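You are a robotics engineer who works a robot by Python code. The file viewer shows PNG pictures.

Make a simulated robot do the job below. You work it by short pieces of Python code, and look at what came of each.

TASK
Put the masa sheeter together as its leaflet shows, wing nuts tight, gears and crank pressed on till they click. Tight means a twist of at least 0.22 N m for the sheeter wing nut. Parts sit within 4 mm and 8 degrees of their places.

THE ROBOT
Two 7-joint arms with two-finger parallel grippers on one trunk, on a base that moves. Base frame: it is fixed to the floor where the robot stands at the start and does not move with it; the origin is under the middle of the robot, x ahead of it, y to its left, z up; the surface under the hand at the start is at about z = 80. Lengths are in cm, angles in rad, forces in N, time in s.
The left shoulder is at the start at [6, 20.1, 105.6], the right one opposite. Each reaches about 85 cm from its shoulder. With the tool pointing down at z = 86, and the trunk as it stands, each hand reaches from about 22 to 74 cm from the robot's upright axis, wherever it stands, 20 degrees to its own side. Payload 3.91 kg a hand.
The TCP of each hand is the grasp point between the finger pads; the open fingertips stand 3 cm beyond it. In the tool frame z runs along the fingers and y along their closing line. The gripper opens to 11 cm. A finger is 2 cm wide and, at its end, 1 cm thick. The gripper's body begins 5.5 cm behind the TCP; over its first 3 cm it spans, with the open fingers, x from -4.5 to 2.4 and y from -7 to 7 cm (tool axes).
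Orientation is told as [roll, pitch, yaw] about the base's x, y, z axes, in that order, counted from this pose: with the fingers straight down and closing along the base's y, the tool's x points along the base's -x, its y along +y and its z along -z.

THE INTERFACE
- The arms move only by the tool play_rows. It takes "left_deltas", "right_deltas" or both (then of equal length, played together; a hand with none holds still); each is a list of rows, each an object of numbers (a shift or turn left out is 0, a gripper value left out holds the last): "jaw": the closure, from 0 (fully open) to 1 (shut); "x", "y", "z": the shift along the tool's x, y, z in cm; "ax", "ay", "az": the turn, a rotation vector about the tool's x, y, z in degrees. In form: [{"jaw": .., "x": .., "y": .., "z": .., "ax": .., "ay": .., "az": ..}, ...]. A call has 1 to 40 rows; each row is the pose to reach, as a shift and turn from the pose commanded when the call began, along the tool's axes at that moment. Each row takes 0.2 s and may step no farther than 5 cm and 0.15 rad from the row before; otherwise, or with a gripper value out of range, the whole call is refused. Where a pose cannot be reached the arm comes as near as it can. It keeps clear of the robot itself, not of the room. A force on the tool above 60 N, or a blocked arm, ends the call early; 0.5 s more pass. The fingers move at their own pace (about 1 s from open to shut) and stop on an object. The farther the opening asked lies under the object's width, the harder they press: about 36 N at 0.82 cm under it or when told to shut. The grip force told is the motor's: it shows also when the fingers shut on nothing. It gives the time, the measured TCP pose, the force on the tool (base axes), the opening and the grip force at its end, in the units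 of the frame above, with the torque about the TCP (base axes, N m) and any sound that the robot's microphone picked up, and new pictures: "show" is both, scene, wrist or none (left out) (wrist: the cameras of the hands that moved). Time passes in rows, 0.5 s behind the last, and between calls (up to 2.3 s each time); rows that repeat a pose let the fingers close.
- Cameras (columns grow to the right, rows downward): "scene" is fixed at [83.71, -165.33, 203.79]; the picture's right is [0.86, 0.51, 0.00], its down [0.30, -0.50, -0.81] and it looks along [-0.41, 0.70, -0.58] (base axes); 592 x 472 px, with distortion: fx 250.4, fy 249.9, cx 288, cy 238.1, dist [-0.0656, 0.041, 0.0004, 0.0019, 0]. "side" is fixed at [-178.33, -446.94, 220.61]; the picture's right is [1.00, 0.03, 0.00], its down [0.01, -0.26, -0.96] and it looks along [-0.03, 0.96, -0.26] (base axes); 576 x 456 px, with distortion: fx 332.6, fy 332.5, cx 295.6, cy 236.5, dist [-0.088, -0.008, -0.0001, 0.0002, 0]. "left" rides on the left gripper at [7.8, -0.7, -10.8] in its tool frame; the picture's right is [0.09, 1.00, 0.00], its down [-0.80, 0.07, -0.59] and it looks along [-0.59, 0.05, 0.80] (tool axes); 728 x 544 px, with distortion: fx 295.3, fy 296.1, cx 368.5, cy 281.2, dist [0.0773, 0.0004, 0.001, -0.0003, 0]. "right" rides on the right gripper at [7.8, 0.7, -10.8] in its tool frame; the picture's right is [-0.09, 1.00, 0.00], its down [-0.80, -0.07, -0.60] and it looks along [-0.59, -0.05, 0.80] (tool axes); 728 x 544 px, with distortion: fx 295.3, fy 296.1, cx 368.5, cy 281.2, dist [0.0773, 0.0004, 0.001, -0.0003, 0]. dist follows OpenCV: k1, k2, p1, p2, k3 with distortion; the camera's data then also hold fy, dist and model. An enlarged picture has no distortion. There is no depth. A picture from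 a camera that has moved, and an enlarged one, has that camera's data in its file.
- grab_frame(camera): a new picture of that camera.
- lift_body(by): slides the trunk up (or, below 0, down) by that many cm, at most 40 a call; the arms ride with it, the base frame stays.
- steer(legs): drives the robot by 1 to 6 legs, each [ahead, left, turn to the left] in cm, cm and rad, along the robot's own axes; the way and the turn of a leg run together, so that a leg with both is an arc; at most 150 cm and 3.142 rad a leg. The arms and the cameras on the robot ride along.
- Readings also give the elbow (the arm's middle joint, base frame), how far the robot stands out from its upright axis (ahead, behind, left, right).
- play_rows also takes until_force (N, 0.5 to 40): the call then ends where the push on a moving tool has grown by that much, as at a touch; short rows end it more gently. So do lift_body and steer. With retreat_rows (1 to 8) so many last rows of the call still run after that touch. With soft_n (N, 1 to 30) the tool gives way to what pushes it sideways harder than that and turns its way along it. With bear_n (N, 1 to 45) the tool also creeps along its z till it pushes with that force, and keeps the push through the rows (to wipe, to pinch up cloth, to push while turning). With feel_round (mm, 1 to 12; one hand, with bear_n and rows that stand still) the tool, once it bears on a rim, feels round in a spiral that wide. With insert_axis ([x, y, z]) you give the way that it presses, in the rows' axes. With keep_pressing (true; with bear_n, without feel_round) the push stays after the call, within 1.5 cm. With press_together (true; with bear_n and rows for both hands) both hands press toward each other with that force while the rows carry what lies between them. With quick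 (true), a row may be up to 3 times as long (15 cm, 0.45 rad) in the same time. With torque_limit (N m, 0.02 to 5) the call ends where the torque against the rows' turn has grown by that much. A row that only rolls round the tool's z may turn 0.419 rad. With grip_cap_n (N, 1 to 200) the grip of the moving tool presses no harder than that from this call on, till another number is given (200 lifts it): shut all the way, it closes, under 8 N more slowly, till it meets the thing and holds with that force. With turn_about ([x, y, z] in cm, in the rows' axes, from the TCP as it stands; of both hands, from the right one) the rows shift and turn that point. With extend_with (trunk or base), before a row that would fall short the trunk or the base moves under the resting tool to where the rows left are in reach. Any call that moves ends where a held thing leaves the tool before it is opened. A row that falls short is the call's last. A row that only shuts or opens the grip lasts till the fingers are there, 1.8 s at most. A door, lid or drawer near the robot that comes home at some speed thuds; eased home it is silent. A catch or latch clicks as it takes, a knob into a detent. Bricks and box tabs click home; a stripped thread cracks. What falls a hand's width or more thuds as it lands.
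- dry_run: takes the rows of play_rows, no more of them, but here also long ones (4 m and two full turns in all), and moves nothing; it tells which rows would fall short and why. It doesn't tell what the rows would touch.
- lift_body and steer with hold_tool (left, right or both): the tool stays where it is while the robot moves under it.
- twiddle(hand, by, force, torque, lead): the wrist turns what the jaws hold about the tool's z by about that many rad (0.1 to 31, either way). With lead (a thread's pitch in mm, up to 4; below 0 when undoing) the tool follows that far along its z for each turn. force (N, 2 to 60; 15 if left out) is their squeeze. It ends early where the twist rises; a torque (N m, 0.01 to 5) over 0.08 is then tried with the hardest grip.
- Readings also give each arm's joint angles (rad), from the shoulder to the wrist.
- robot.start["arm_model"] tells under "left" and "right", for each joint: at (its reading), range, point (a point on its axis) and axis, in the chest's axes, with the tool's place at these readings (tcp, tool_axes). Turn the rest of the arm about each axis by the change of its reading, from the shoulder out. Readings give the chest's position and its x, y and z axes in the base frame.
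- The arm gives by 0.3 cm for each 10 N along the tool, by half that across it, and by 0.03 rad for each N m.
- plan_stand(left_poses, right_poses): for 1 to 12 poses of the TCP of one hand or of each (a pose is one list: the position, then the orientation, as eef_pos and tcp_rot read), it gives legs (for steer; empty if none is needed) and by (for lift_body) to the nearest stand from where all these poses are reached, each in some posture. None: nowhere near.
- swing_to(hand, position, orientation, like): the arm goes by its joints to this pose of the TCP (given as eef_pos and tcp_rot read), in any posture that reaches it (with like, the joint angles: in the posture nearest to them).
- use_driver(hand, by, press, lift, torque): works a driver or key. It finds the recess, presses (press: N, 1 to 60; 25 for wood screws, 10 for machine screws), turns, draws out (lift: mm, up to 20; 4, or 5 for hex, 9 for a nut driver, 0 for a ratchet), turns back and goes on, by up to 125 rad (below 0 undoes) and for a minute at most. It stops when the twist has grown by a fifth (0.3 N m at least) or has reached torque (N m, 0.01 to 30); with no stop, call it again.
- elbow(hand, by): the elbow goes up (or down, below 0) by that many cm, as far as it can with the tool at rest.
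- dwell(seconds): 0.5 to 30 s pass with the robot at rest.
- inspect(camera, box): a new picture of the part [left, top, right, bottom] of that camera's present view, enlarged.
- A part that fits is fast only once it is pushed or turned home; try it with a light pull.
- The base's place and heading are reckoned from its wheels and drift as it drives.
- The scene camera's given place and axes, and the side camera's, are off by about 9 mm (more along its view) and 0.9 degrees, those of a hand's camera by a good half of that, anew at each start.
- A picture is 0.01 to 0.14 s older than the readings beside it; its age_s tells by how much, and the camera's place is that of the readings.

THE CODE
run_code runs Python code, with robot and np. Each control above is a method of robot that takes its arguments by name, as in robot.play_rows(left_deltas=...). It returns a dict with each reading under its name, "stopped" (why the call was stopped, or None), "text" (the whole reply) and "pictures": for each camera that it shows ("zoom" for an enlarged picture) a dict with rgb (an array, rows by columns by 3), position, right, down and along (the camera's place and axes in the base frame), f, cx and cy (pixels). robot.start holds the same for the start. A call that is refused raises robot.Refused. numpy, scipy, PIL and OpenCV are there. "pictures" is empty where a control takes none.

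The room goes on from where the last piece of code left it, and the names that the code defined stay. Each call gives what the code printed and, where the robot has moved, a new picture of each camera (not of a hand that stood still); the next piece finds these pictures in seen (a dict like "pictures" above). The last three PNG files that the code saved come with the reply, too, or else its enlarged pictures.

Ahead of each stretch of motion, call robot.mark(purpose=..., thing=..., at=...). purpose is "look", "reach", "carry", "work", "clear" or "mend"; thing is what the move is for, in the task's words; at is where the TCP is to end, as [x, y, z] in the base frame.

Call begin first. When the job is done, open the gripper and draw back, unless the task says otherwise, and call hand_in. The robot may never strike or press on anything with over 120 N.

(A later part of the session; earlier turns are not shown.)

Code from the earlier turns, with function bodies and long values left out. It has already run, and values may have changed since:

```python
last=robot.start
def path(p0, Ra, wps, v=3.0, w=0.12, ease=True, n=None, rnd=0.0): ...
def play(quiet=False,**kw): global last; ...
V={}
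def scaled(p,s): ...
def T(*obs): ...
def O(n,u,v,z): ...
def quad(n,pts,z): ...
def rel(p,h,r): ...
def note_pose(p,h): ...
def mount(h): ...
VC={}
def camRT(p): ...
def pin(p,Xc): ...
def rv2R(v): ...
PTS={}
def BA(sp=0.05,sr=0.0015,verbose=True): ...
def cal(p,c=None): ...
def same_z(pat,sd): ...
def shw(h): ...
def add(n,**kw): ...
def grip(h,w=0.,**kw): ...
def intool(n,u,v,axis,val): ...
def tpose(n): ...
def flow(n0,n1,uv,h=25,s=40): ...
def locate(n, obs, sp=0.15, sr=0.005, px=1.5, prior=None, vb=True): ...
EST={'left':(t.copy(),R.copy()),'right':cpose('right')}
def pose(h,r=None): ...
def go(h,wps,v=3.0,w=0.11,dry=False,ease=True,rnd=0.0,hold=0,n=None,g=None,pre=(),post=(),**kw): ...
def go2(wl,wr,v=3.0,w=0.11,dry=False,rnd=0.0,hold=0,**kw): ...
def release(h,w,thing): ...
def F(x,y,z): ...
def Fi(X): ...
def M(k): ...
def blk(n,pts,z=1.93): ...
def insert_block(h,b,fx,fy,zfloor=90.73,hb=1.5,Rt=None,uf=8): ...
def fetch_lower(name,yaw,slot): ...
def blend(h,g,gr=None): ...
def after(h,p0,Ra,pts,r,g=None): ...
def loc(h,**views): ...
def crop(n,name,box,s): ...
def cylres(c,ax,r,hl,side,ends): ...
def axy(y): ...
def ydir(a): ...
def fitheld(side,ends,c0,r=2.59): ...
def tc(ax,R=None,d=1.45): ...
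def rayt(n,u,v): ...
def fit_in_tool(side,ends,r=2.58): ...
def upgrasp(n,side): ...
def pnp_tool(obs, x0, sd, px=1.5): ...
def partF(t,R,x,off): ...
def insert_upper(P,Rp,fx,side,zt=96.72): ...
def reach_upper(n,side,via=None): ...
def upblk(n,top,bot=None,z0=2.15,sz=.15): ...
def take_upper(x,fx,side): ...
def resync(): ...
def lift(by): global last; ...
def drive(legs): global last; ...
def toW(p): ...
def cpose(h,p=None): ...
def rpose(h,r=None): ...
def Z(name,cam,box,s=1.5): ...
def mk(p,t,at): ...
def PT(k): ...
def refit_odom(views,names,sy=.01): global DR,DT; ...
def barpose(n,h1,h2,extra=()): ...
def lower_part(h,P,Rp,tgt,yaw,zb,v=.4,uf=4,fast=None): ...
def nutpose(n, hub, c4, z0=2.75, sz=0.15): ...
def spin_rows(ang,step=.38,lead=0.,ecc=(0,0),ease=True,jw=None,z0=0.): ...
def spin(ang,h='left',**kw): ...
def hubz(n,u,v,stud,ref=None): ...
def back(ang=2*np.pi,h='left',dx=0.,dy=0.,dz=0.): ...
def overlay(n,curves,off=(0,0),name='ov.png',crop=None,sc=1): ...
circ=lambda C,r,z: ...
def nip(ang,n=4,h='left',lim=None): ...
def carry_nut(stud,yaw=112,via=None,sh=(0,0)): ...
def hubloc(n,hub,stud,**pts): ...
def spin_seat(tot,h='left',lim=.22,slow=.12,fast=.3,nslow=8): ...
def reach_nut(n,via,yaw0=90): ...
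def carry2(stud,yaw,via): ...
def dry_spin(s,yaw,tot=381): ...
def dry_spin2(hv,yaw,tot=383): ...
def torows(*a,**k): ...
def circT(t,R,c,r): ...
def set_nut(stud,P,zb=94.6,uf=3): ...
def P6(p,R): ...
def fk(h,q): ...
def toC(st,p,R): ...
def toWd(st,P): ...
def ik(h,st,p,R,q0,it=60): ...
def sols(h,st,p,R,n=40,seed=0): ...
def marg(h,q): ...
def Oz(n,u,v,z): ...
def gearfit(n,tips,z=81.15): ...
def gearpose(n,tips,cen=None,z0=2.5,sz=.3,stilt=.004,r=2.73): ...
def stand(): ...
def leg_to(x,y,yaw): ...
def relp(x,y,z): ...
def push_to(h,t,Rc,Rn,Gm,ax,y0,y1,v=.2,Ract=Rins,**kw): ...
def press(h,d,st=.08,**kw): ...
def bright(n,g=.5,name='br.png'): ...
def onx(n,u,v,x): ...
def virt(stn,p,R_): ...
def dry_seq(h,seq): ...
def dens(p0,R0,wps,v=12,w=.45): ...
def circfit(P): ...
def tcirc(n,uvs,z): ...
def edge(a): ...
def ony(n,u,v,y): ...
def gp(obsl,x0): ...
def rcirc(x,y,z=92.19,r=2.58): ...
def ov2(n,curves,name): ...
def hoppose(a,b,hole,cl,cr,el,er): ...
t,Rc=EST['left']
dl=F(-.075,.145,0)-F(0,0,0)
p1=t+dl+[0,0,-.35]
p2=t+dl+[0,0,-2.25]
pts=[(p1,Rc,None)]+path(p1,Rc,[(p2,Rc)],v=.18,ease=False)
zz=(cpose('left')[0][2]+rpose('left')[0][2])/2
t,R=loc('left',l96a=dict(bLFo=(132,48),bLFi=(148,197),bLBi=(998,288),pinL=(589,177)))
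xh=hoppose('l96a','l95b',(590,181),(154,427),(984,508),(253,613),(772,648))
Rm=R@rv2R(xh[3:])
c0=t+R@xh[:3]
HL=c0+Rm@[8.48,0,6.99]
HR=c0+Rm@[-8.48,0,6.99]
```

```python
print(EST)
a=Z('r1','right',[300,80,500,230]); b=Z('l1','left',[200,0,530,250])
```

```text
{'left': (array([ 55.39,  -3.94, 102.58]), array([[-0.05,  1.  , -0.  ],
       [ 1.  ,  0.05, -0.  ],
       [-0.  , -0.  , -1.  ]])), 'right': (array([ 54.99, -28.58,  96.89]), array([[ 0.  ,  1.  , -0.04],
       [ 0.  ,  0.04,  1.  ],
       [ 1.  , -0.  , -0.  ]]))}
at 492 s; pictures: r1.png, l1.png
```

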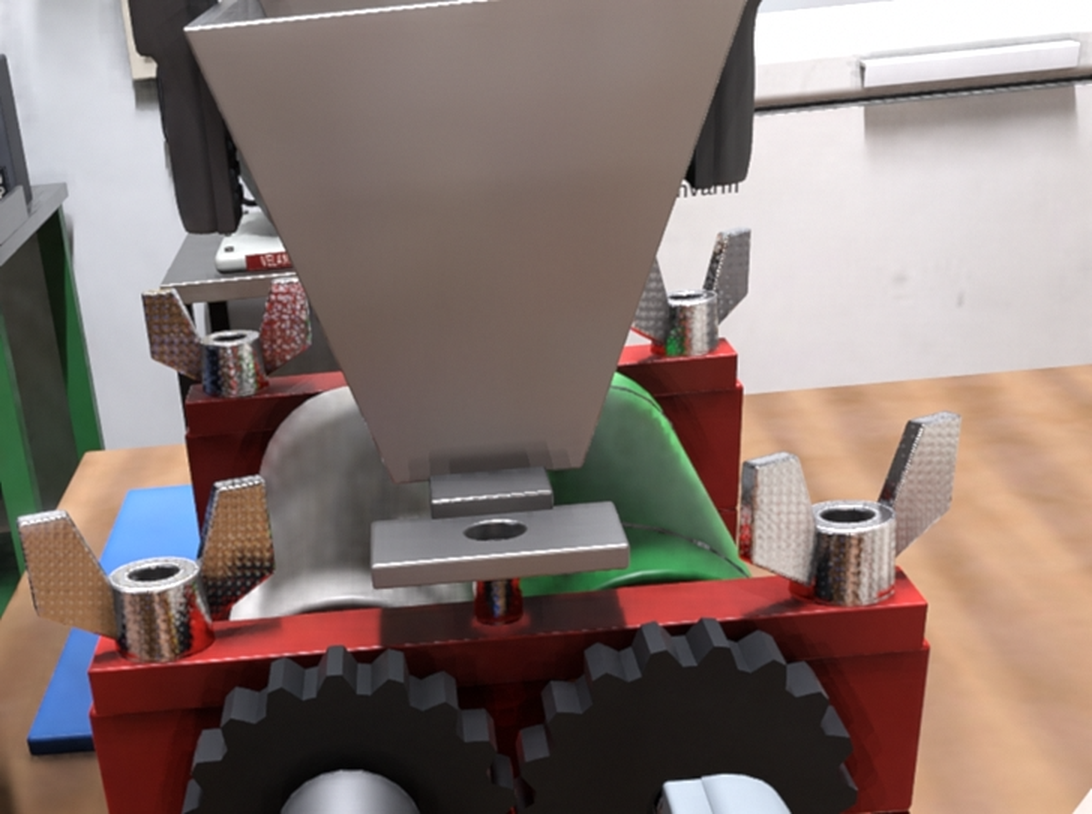

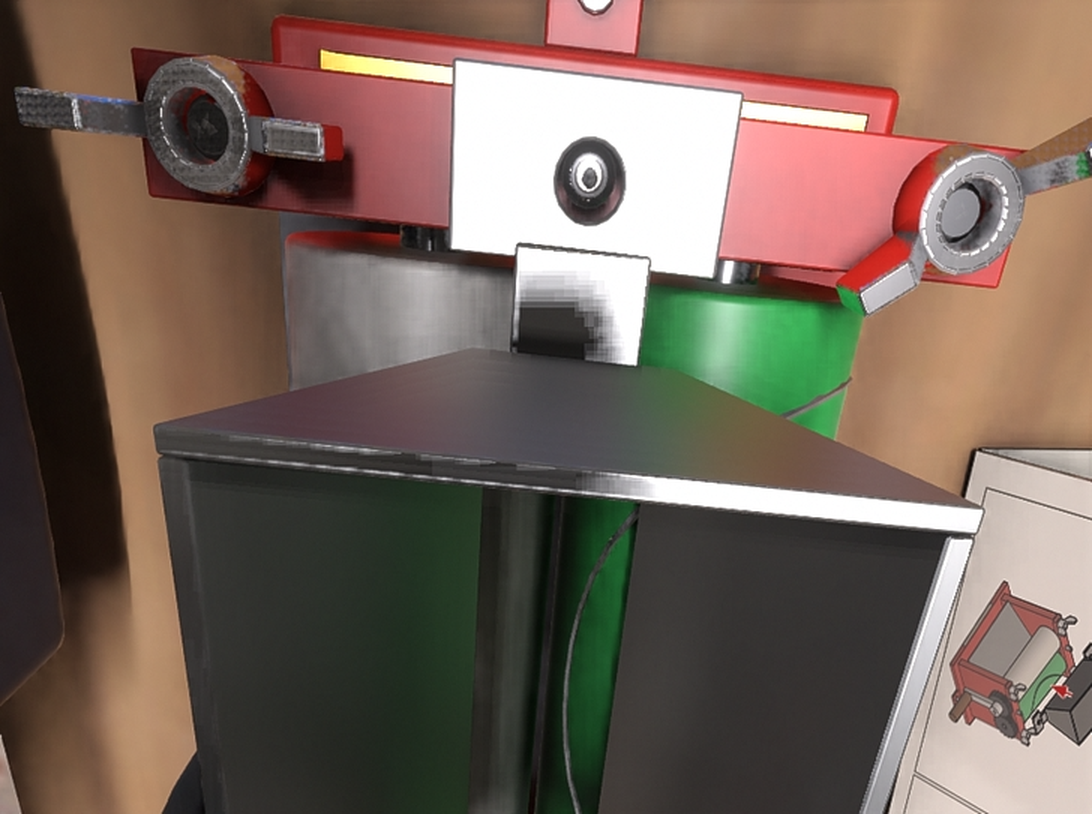

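```python
mk('carry','hopper',(55.4,-3.94,101.4))
n=13
rows=[dict(z=float(1.3*(i+1)/n),y=float(min(0.02,0.01*(i+1)))) for i in range(n)]
r=play(left_deltas=rows,until_force=7)
print(Fi((cpose('left')[0]+rpose('left')[0])/2))
a=Z('r2','right',[300,80,500,230]); b=Z('l2','left',[200,0,530,250])
```

```text
t 493.8 stopped: stopped in row 6 (left hand): the force on the tool changed by as much as was asked; the commanded pose now lies on the row's line, as far along as the tool got
  left [ 55.06  -4.09 102.52] rpy [ -0.17  -0.23 -87.43] F [0.0, 2.6, 0.0] M [0.07, -0.03, 0.02] w 8.35 g 21.5 q [-0.93  0.99  0.33  1.38 -0.44  1.17 -0.48]
  | left joints allow a turn about the tool's z of: [2.793, -4.189]
  | stopped in row 6 (left hand): the force on the tool changed by as much as was asked; the commanded pose now lies on the row's line, as far along as the tool got
[ -0.02   0.21 102.5 ]
at 494 s; pictures: scene, side, r2.png, l2.png
```

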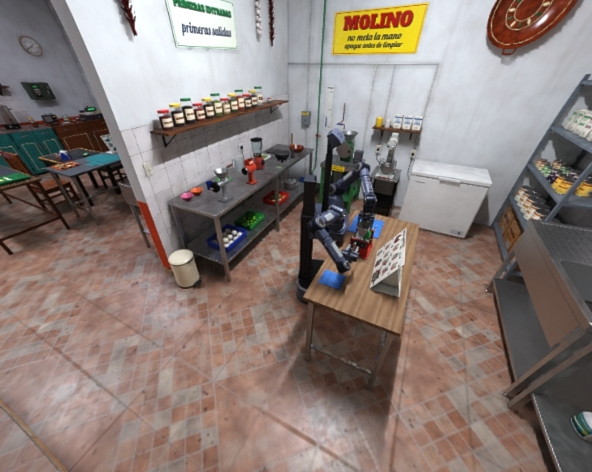

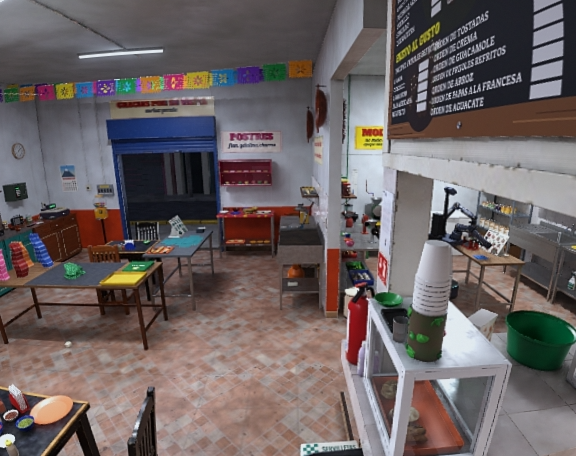

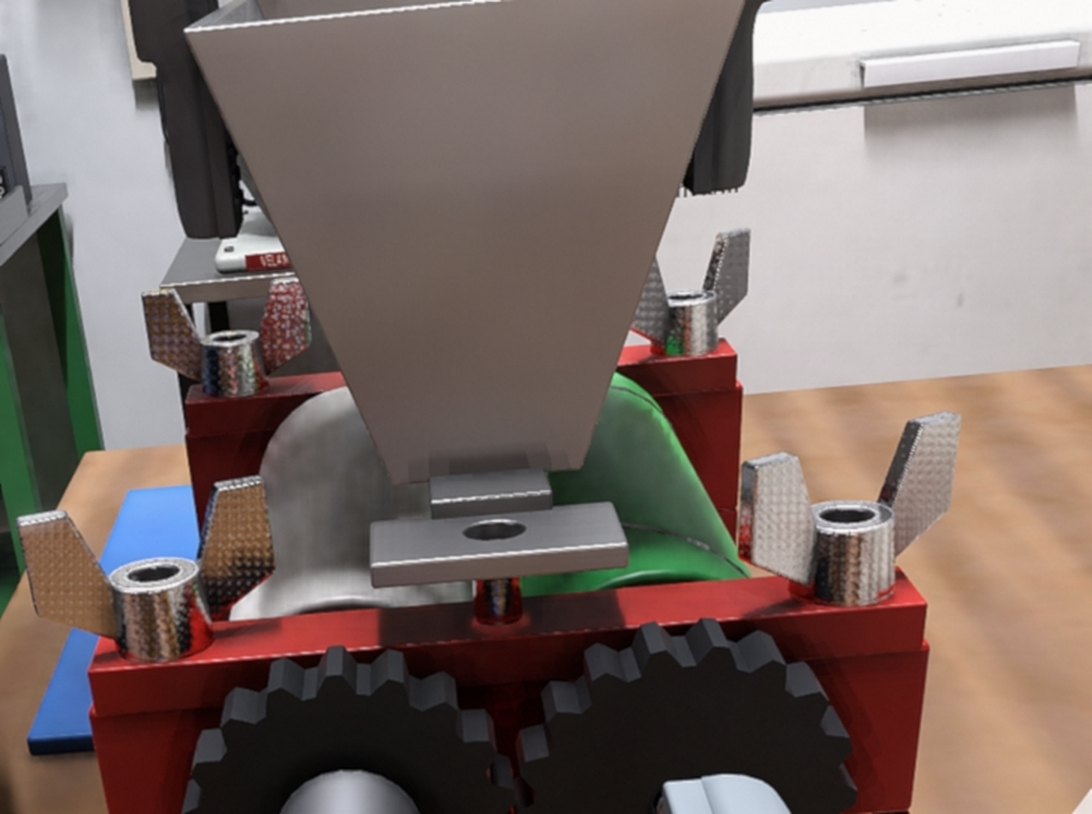

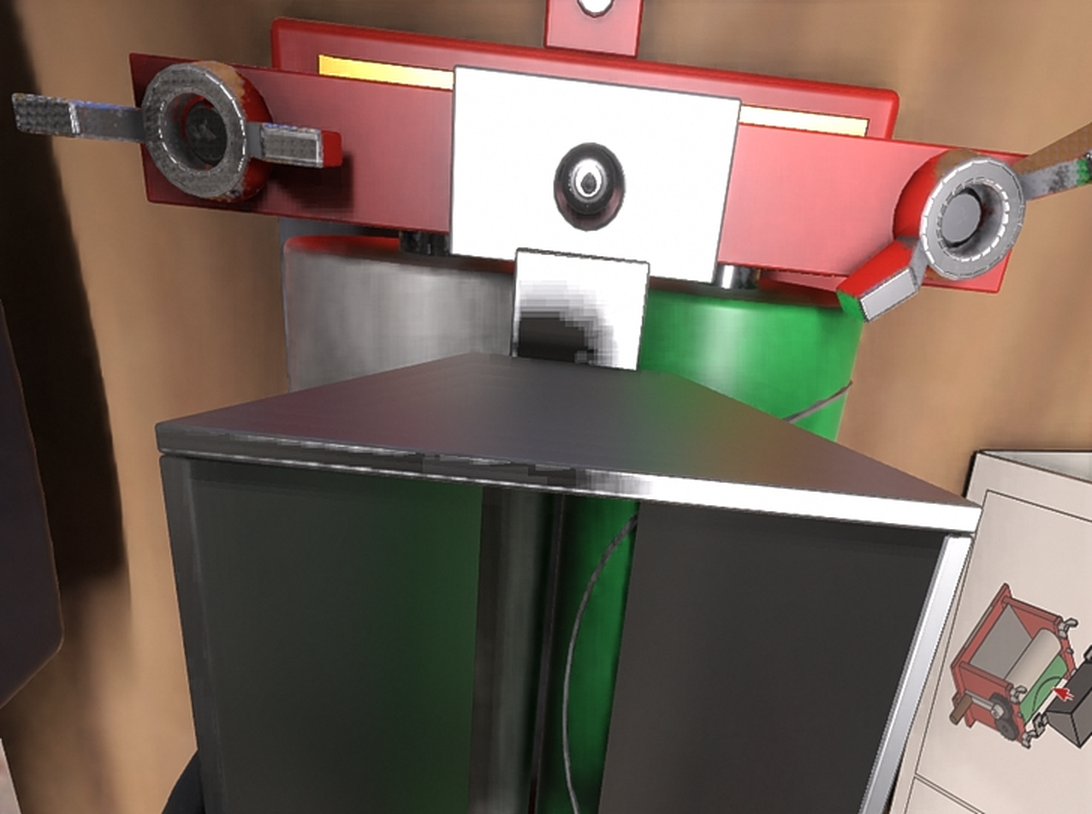

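```python
a=Z('r3','right',[362,155,422,200]); b=Z('l3','left',[330,10,430,90])
print(last['text'])
for n in ['r3','l3']:
    q=V[n] if 'V' in globals() else None
print({k:Fi(PTS[k]) for k in PTS if k.startswith('b') or k.startswith('pin')})
```

```text
t: 493.8
left_eef_pos: [55.06, -4.09, 102.52]
left_tcp_rot: [-0.003, -0.004, -1.526]
left_force: [0.0, 2.6, 0.0]
left_moment: [0.07, -0.03, 0.02]
left_gripper_width: 8.35
left_grasp_force: 21.5
left_joint angles: [-0.929, 0.99, 0.326, 1.384, -0.443, 1.168, -0.482]
left_elbow: [40.57, 21.07, 135.11]
right_eef_pos: [54.62, -28.46, 97.0]
right_tcp_rot: [-0.578, 1.567, -2.106]
right_force: [0.1, 0.3, 0.0]
right_moment: [0.01, 0.02, 0.0]
right_gripper_width: 4.49
right_grasp_force: 0.0
right_joint angles: [-1.094, -1.059, -2.114, 1.508, 0.086, 1.829, 0.871]
right_elbow: [32.13, -41.67, 116.69]
left joints allow a turn about the tool's z of: [2.793, -4.189]
trunk travel left (down, up): [-54.4, 4.6]
robot x, y, heading: [20.84, 8.06, 0.37]
stands out: [33.6, 28.7, 29.6, 70.8]
chest position: [21.15, 7.83, 109.92]
chest axes: [[0.9333, 0.359, -0.0008], [-0.359, 0.9333, 0.002], [0.0014, -0.0016, 1.0]]
stopped in row 6 (left hand): the force on the tool changed by as much as was asked; the commanded pose now lies on the row's line, as far along as the tool got
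{'bolt': array([-0.03, 11.99, 80.58]), 'boltR': array([  0.02, -12.01,  80.76]), 'bLBo': array([ 6.8 ,  9.39, 94.53]), 'bLBi': array([ 6.8 ,  7.6 , 94.53]), 'bLFo': array([-6.8 ,  9.39, 94.53]), 'bLFi': array([-6.8 ,  7.6 , 94.53]), 'bRFo': array([-6.81, -9.44, 94.53]), 'bRFi': array([-6.8 , -7.66, 94.53]), 'bRBo': array([ 6.76, -9.44, 94.53]), 'bRBi': array([ 6.79, -7.66, 94.53]), 'pinR': array([ 0.01, -8.55, 95.78]), 'pinL': array([-0.  ,  8.5 , 95.78])}
at 494 s; pictures: r3.png, l3.png
```

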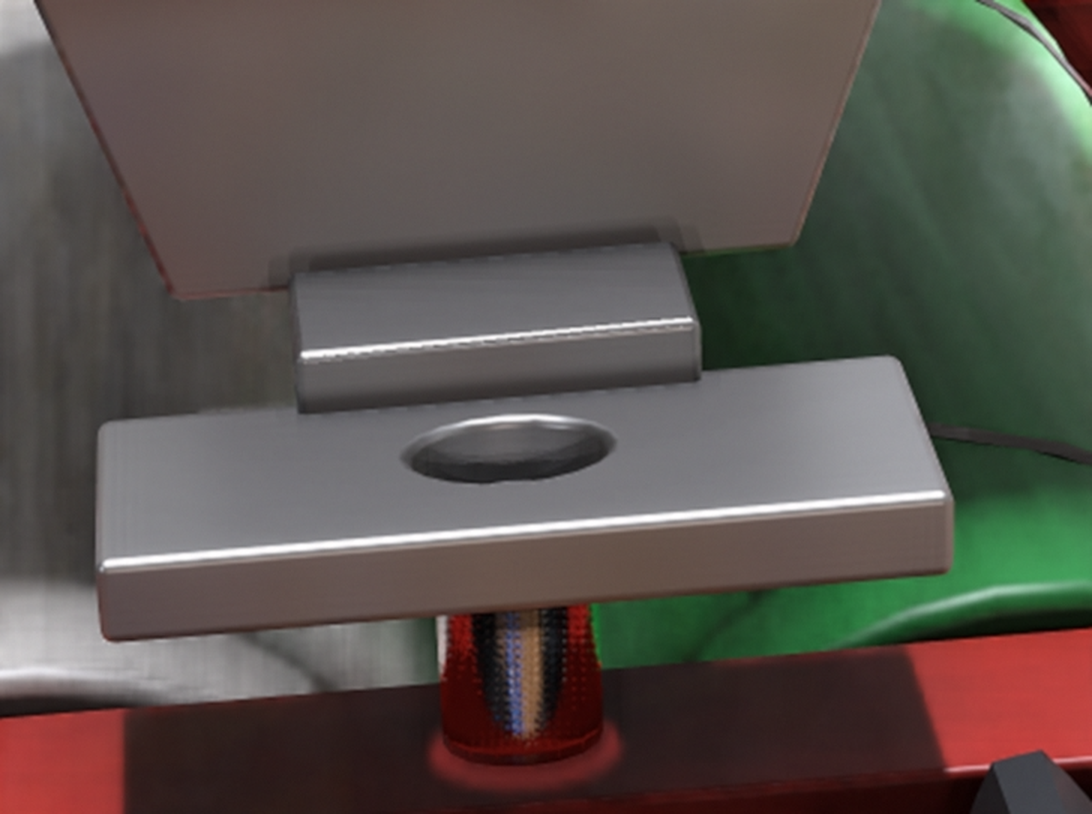

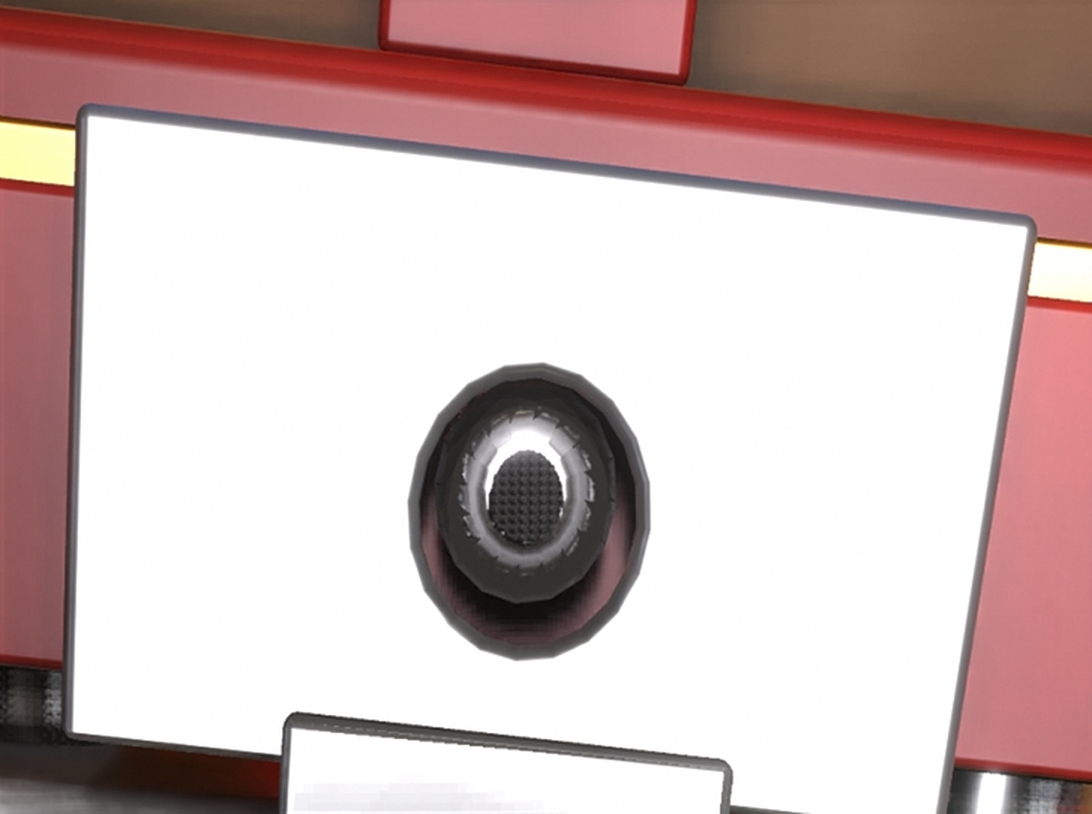

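```python
mk('carry','hopper',(55.4,-3.75,101.4))
rows=[dict(x=0.08,z=-0.03),dict(x=0.16,z=-0.03),dict(x=0.16,z=0.03)]
n=12
rows+=[dict(x=0.16,z=float(0.03+1.2*(i+1)/n)) for i in range(n)]
r=play(left_deltas=rows,until_force=6)
print(Fi((cpose('left')[0]+rpose('left')[0])/2))
a=Z('r4','right',[362,155,422,200]); b=Z('l4','left',[330,10,430,90]); c=Z('r4b','right',[300,80,500,230])
```

```text
t 495.6 stopped: stopped in row 7 (left hand): the force on the tool changed by as much as was asked; the commanded pose now lies on the row's line, as far along as the tool got
  left [ 55.07  -4.06 102.49] rpy [ -0.11  -0.17 -87.26] F [-0.1, 2.6, 0.5] M [-0.05, -0.01, 0.0] w 8.35 g 21.1 q [-0.93  0.99  0.33  1.38 -0.44  1.17 -0.48]
  | left joints allow a turn about the tool's z of: [2.793, -4.189]
  | stopped in row 7 (left hand): the force on the tool changed by as much as was asked; the commanded pose now lies on the row's line, as far along as the tool got
[ -0.01   0.24 102.47]
at 496 s; pictures: scene, side, r4.png, l4.png, r4b.png
```

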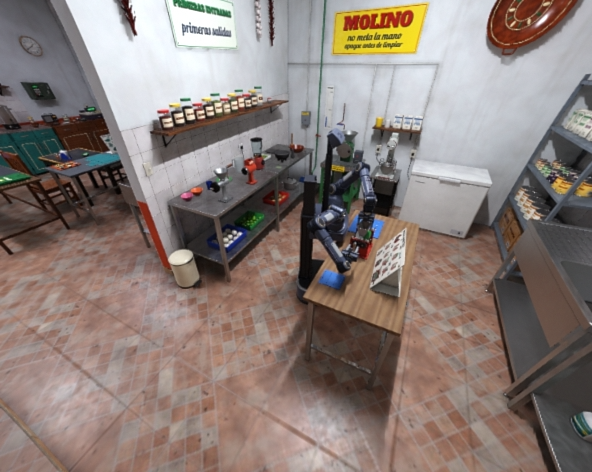

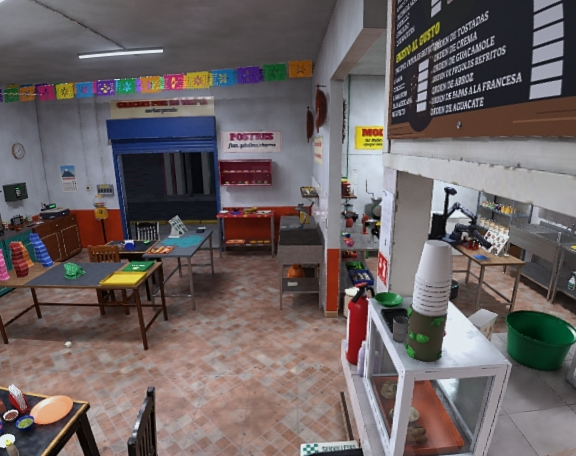

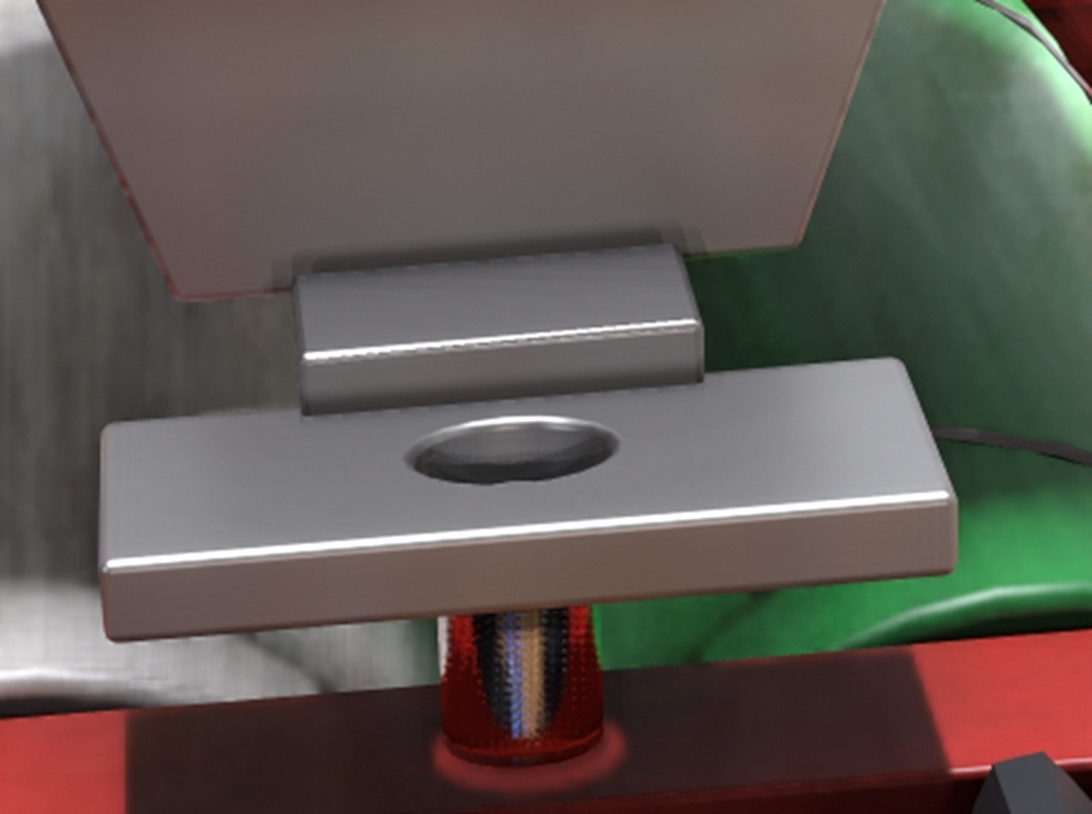

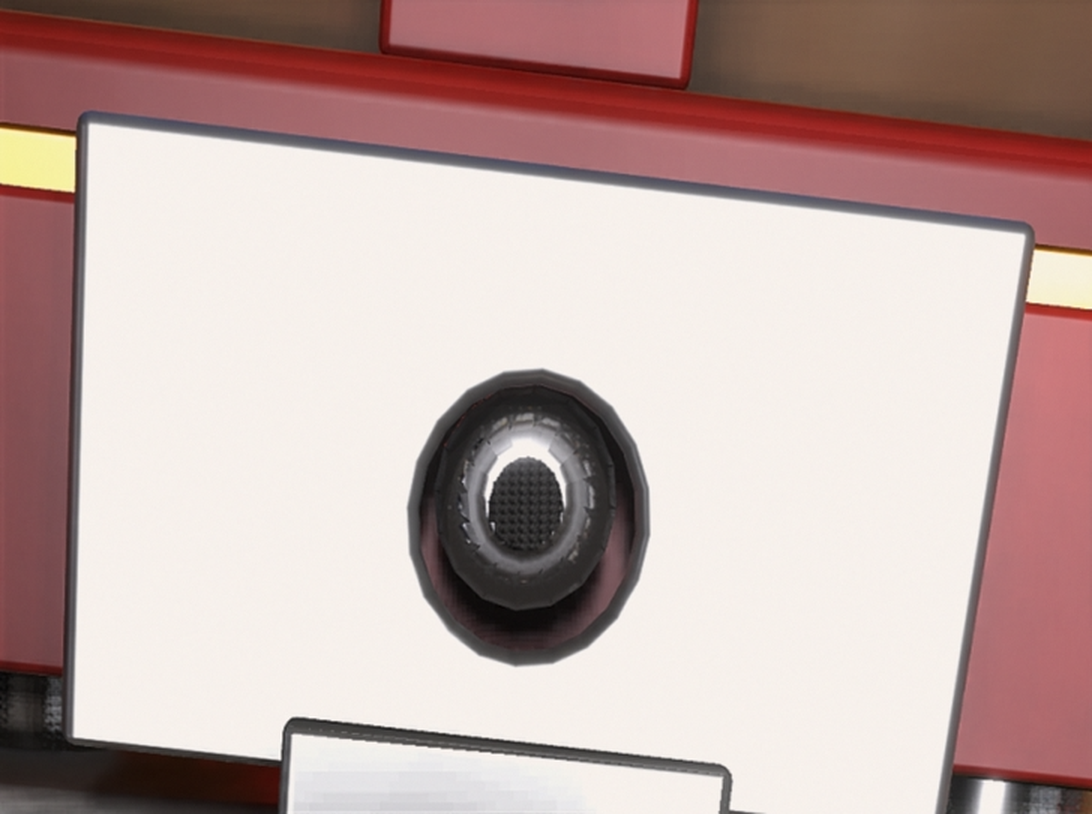

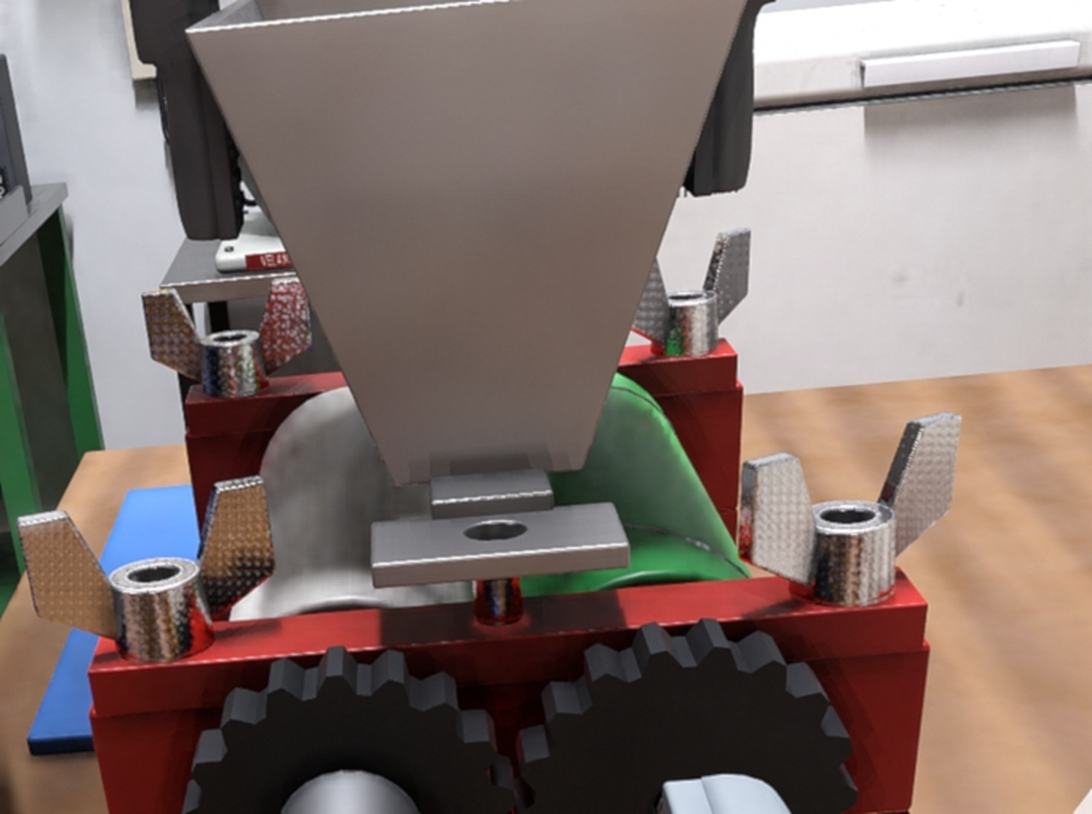

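```python
mk('mend','hopper',(55.4,-3.6,102.8))
rows=[dict(x=0.0,z=-0.15),dict(x=0.08,z=-0.3),dict(x=0.16,z=-0.33)]
r=play(left_deltas=rows)
print(Fi((cpose('left')[0]+rpose('left')[0])/2))
a=Z('r5','right',[362,155,422,200]); b=Z('l5','left',[330,10,430,90])
```

```text
t 496.4 stopped: None
  left [ 55.04  -3.84 102.67] rpy [ -0.06  -0.11 -87.38] F [0.4, -0.4, -1.9] M [-0.02, 0.01, 0.02] w 8.35 g 21.3 q [-0.93  0.98  0.33  1.38 -0.44  1.18 -0.48]
  | left joints allow a turn about the tool's z of: [2.793, -4.189]
[ -0.03   0.35 102.77]
at 496 s; pictures: scene, left, side, r5.png, l5.png
```

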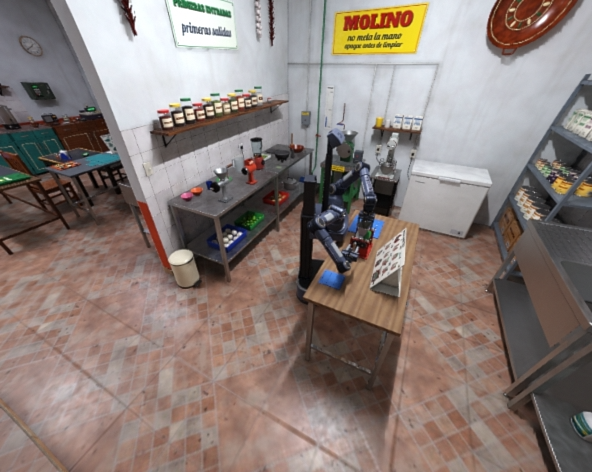

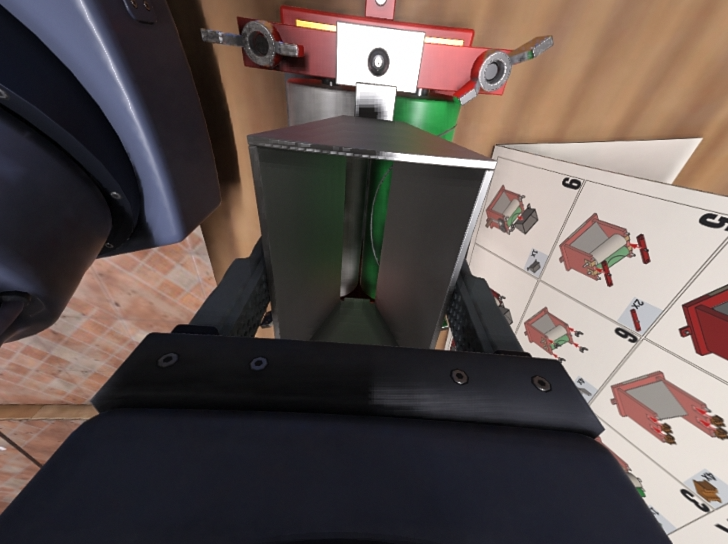

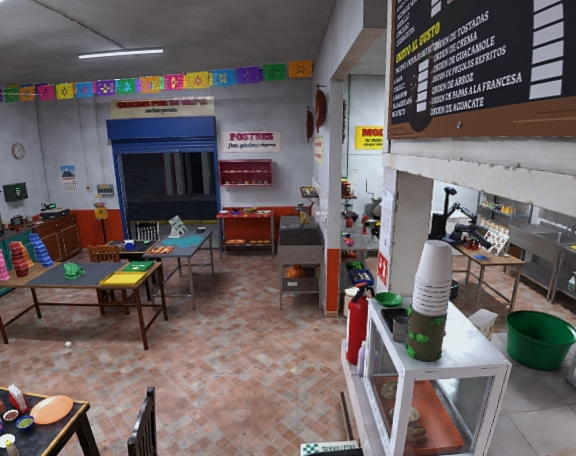

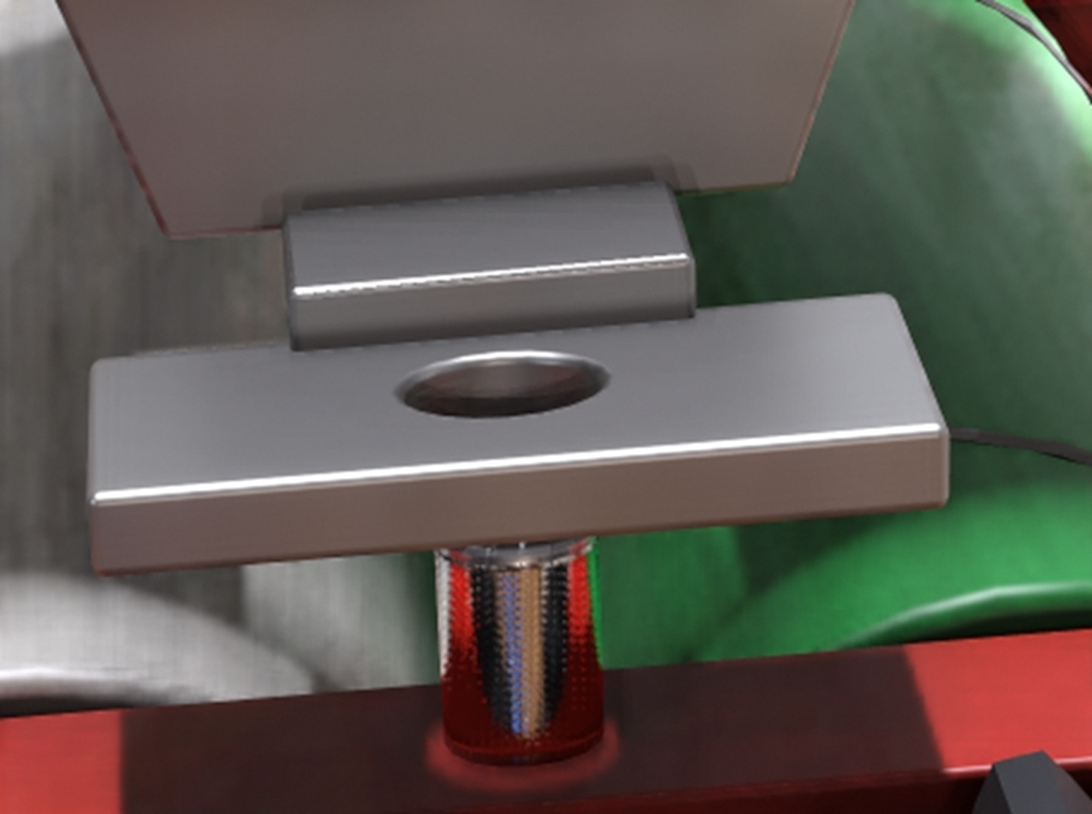

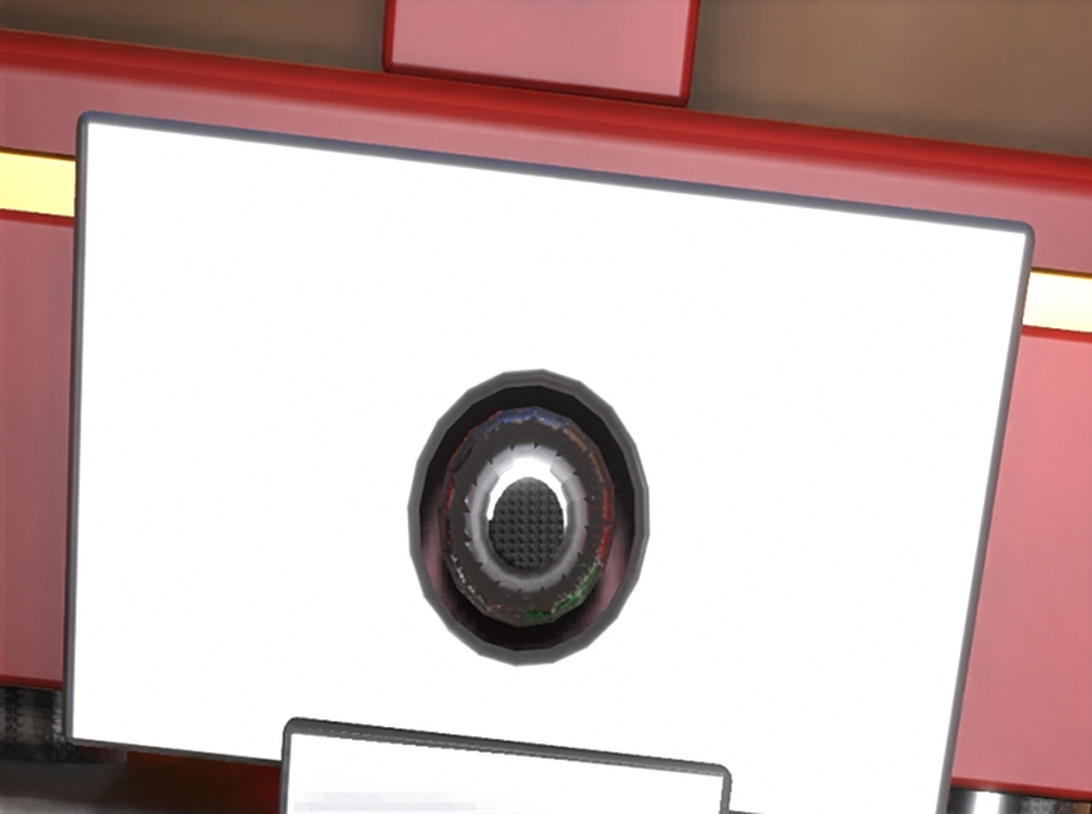

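```python
mk('carry','hopper',(55.4,-3.6,101.4))
rows=[dict(x=0.04,y=0.015,z=0.05)]
n=14
rows+=[dict(x=0.05,y=0.02,z=float(0.05+1.4*(i+1)/n)) for i in range(n)]
r=play(left_deltas=rows,until_force=6)
print(Fi((cpose('left')[0]+rpose('left')[0])/2))
a=Z('r6','right',[362,155,422,200]); b=Z('l6','left',[330,10,430,90]); c=Z('r6b','right',[300,80,500,230])
```

```text
t 500.2 stopped: stopped in row 15 (left hand): the force on the tool changed by as much as was asked; the commanded pose now lies on the row's line, as far along as the tool got
  left [ 55.03  -3.78 101.57] rpy [  0.    -0.23 -87.38] F [0.6, -2.3, -1.9] M [-0.17, -0.03, -0.03] w 8.35 g 21.1 q [-0.92  1.    0.32  1.4  -0.45  1.14 -0.48]
  | left joints allow a turn about the tool's z of: [2.793, -4.189]
  | stopped in row 15 (left hand): the force on the tool changed by as much as was asked; the commanded pose now lies on the row's line, as far along as the tool got
[ -0.03   0.39 101.63]
at 500 s; pictures: scene, left, side, r6.png, l6.png, r6b.png
```

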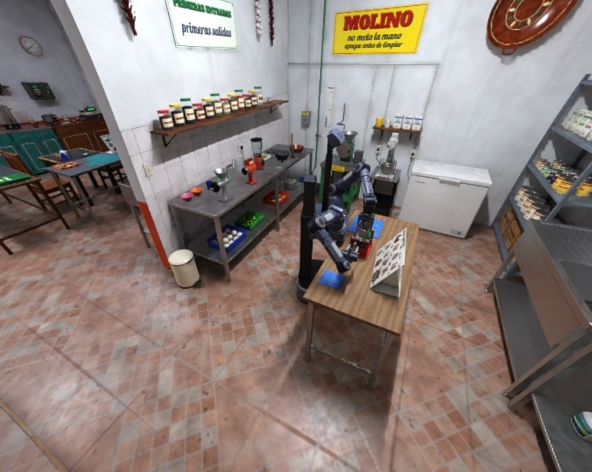

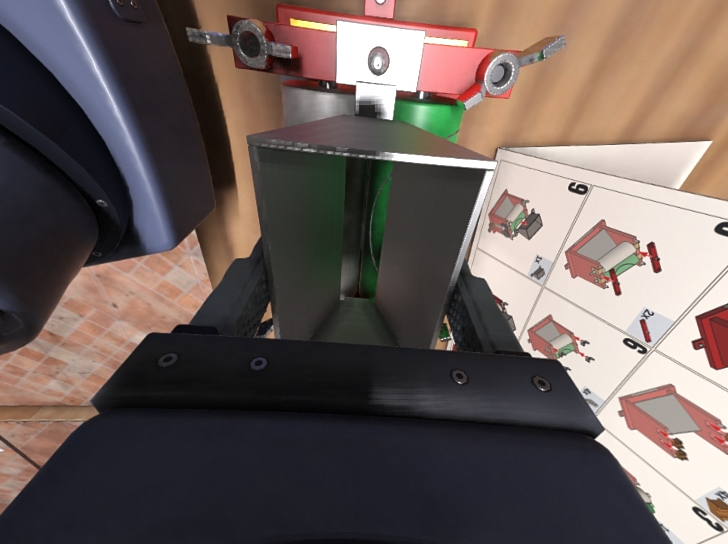

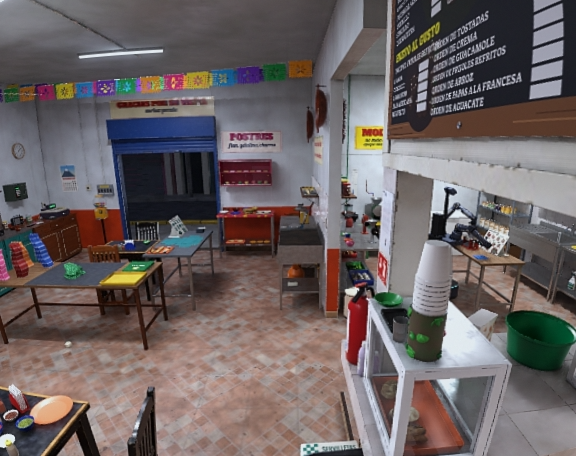

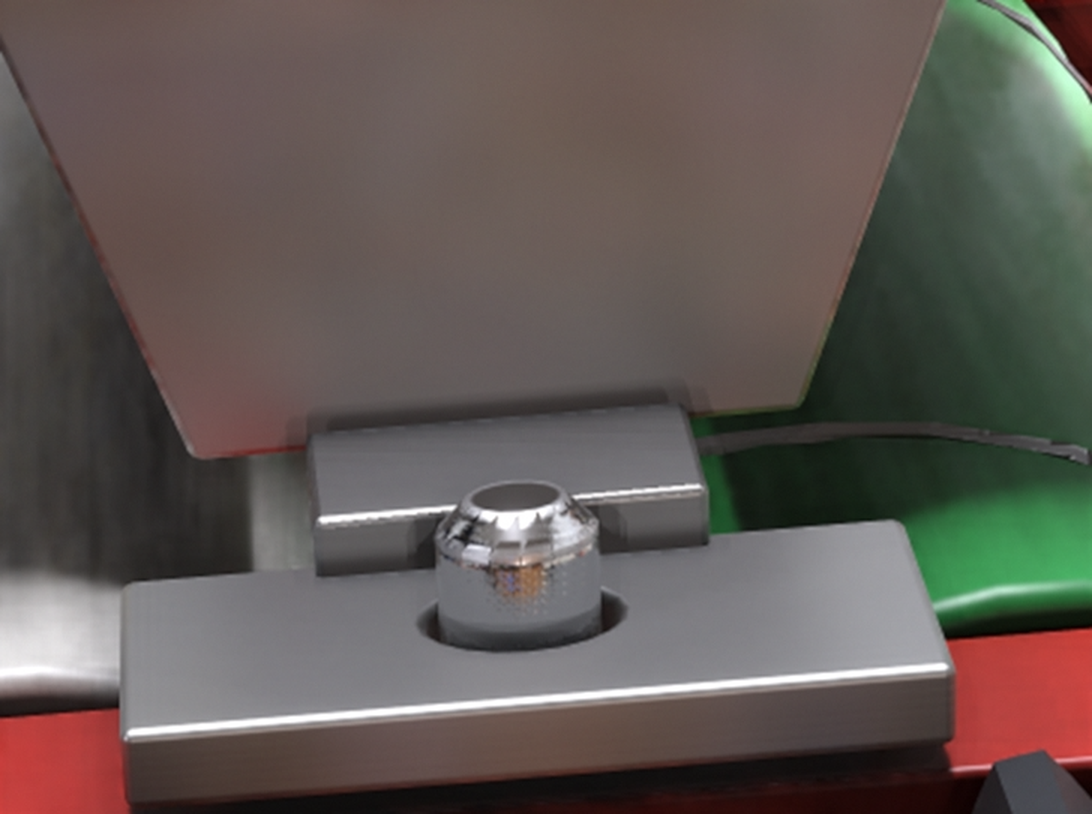

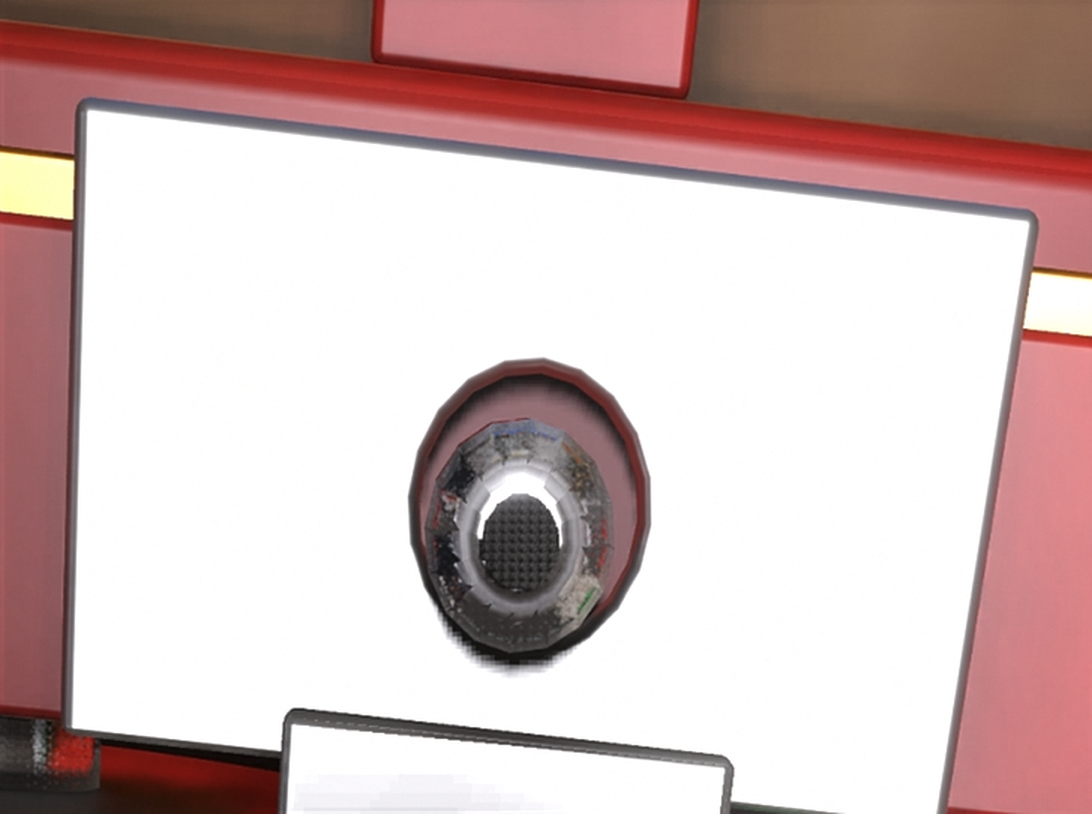

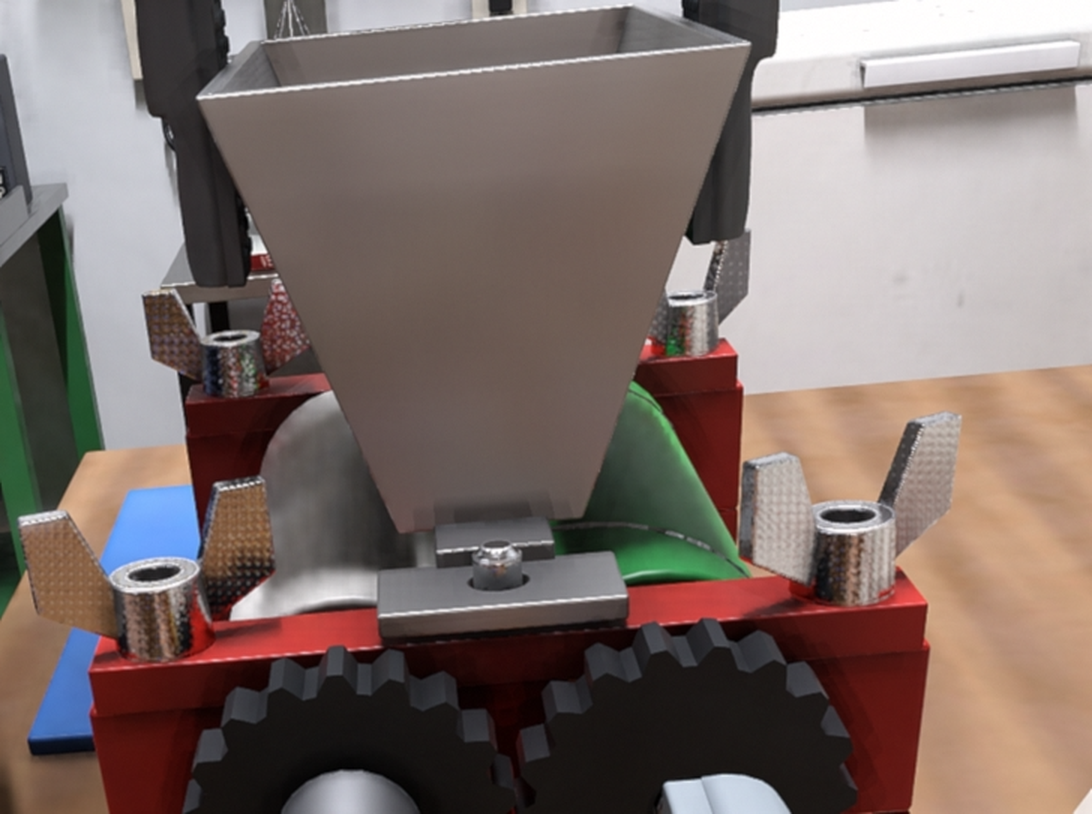

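```python
mk('carry','hopper',(55.4,-3.9,101.4))
rows=[dict(x=-0.08*(i+1),z=0.09*(i+1),y=-0.005*(i+1)) for i in range(3)]
r=play(left_deltas=rows,until_force=8)
print(Fi((cpose('left')[0]+rpose('left')[0])/2))
a=Z('r7','right',[362,160,422,205]); b=Z('l7','left',[330,10,430,90]); c=Z('r7b','right',[300,80,500,230])
```

```text
t 501.0 stopped: None
  left [ 55.    -3.97 101.47] rpy [ -0.11   0.23 -87.38] F [-1.1, 2.2, 8.0] M [0.09, -0.02, -0.1] w 8.33 g 21.4 q [-0.93  1.    0.32  1.39 -0.45  1.15 -0.48]
  | left joints allow a turn about the tool's z of: [2.793, -4.189]
[  0.     0.3  101.45]
at 501 s; pictures: scene, right, side, r7.png, l7.png, r7b.png
```

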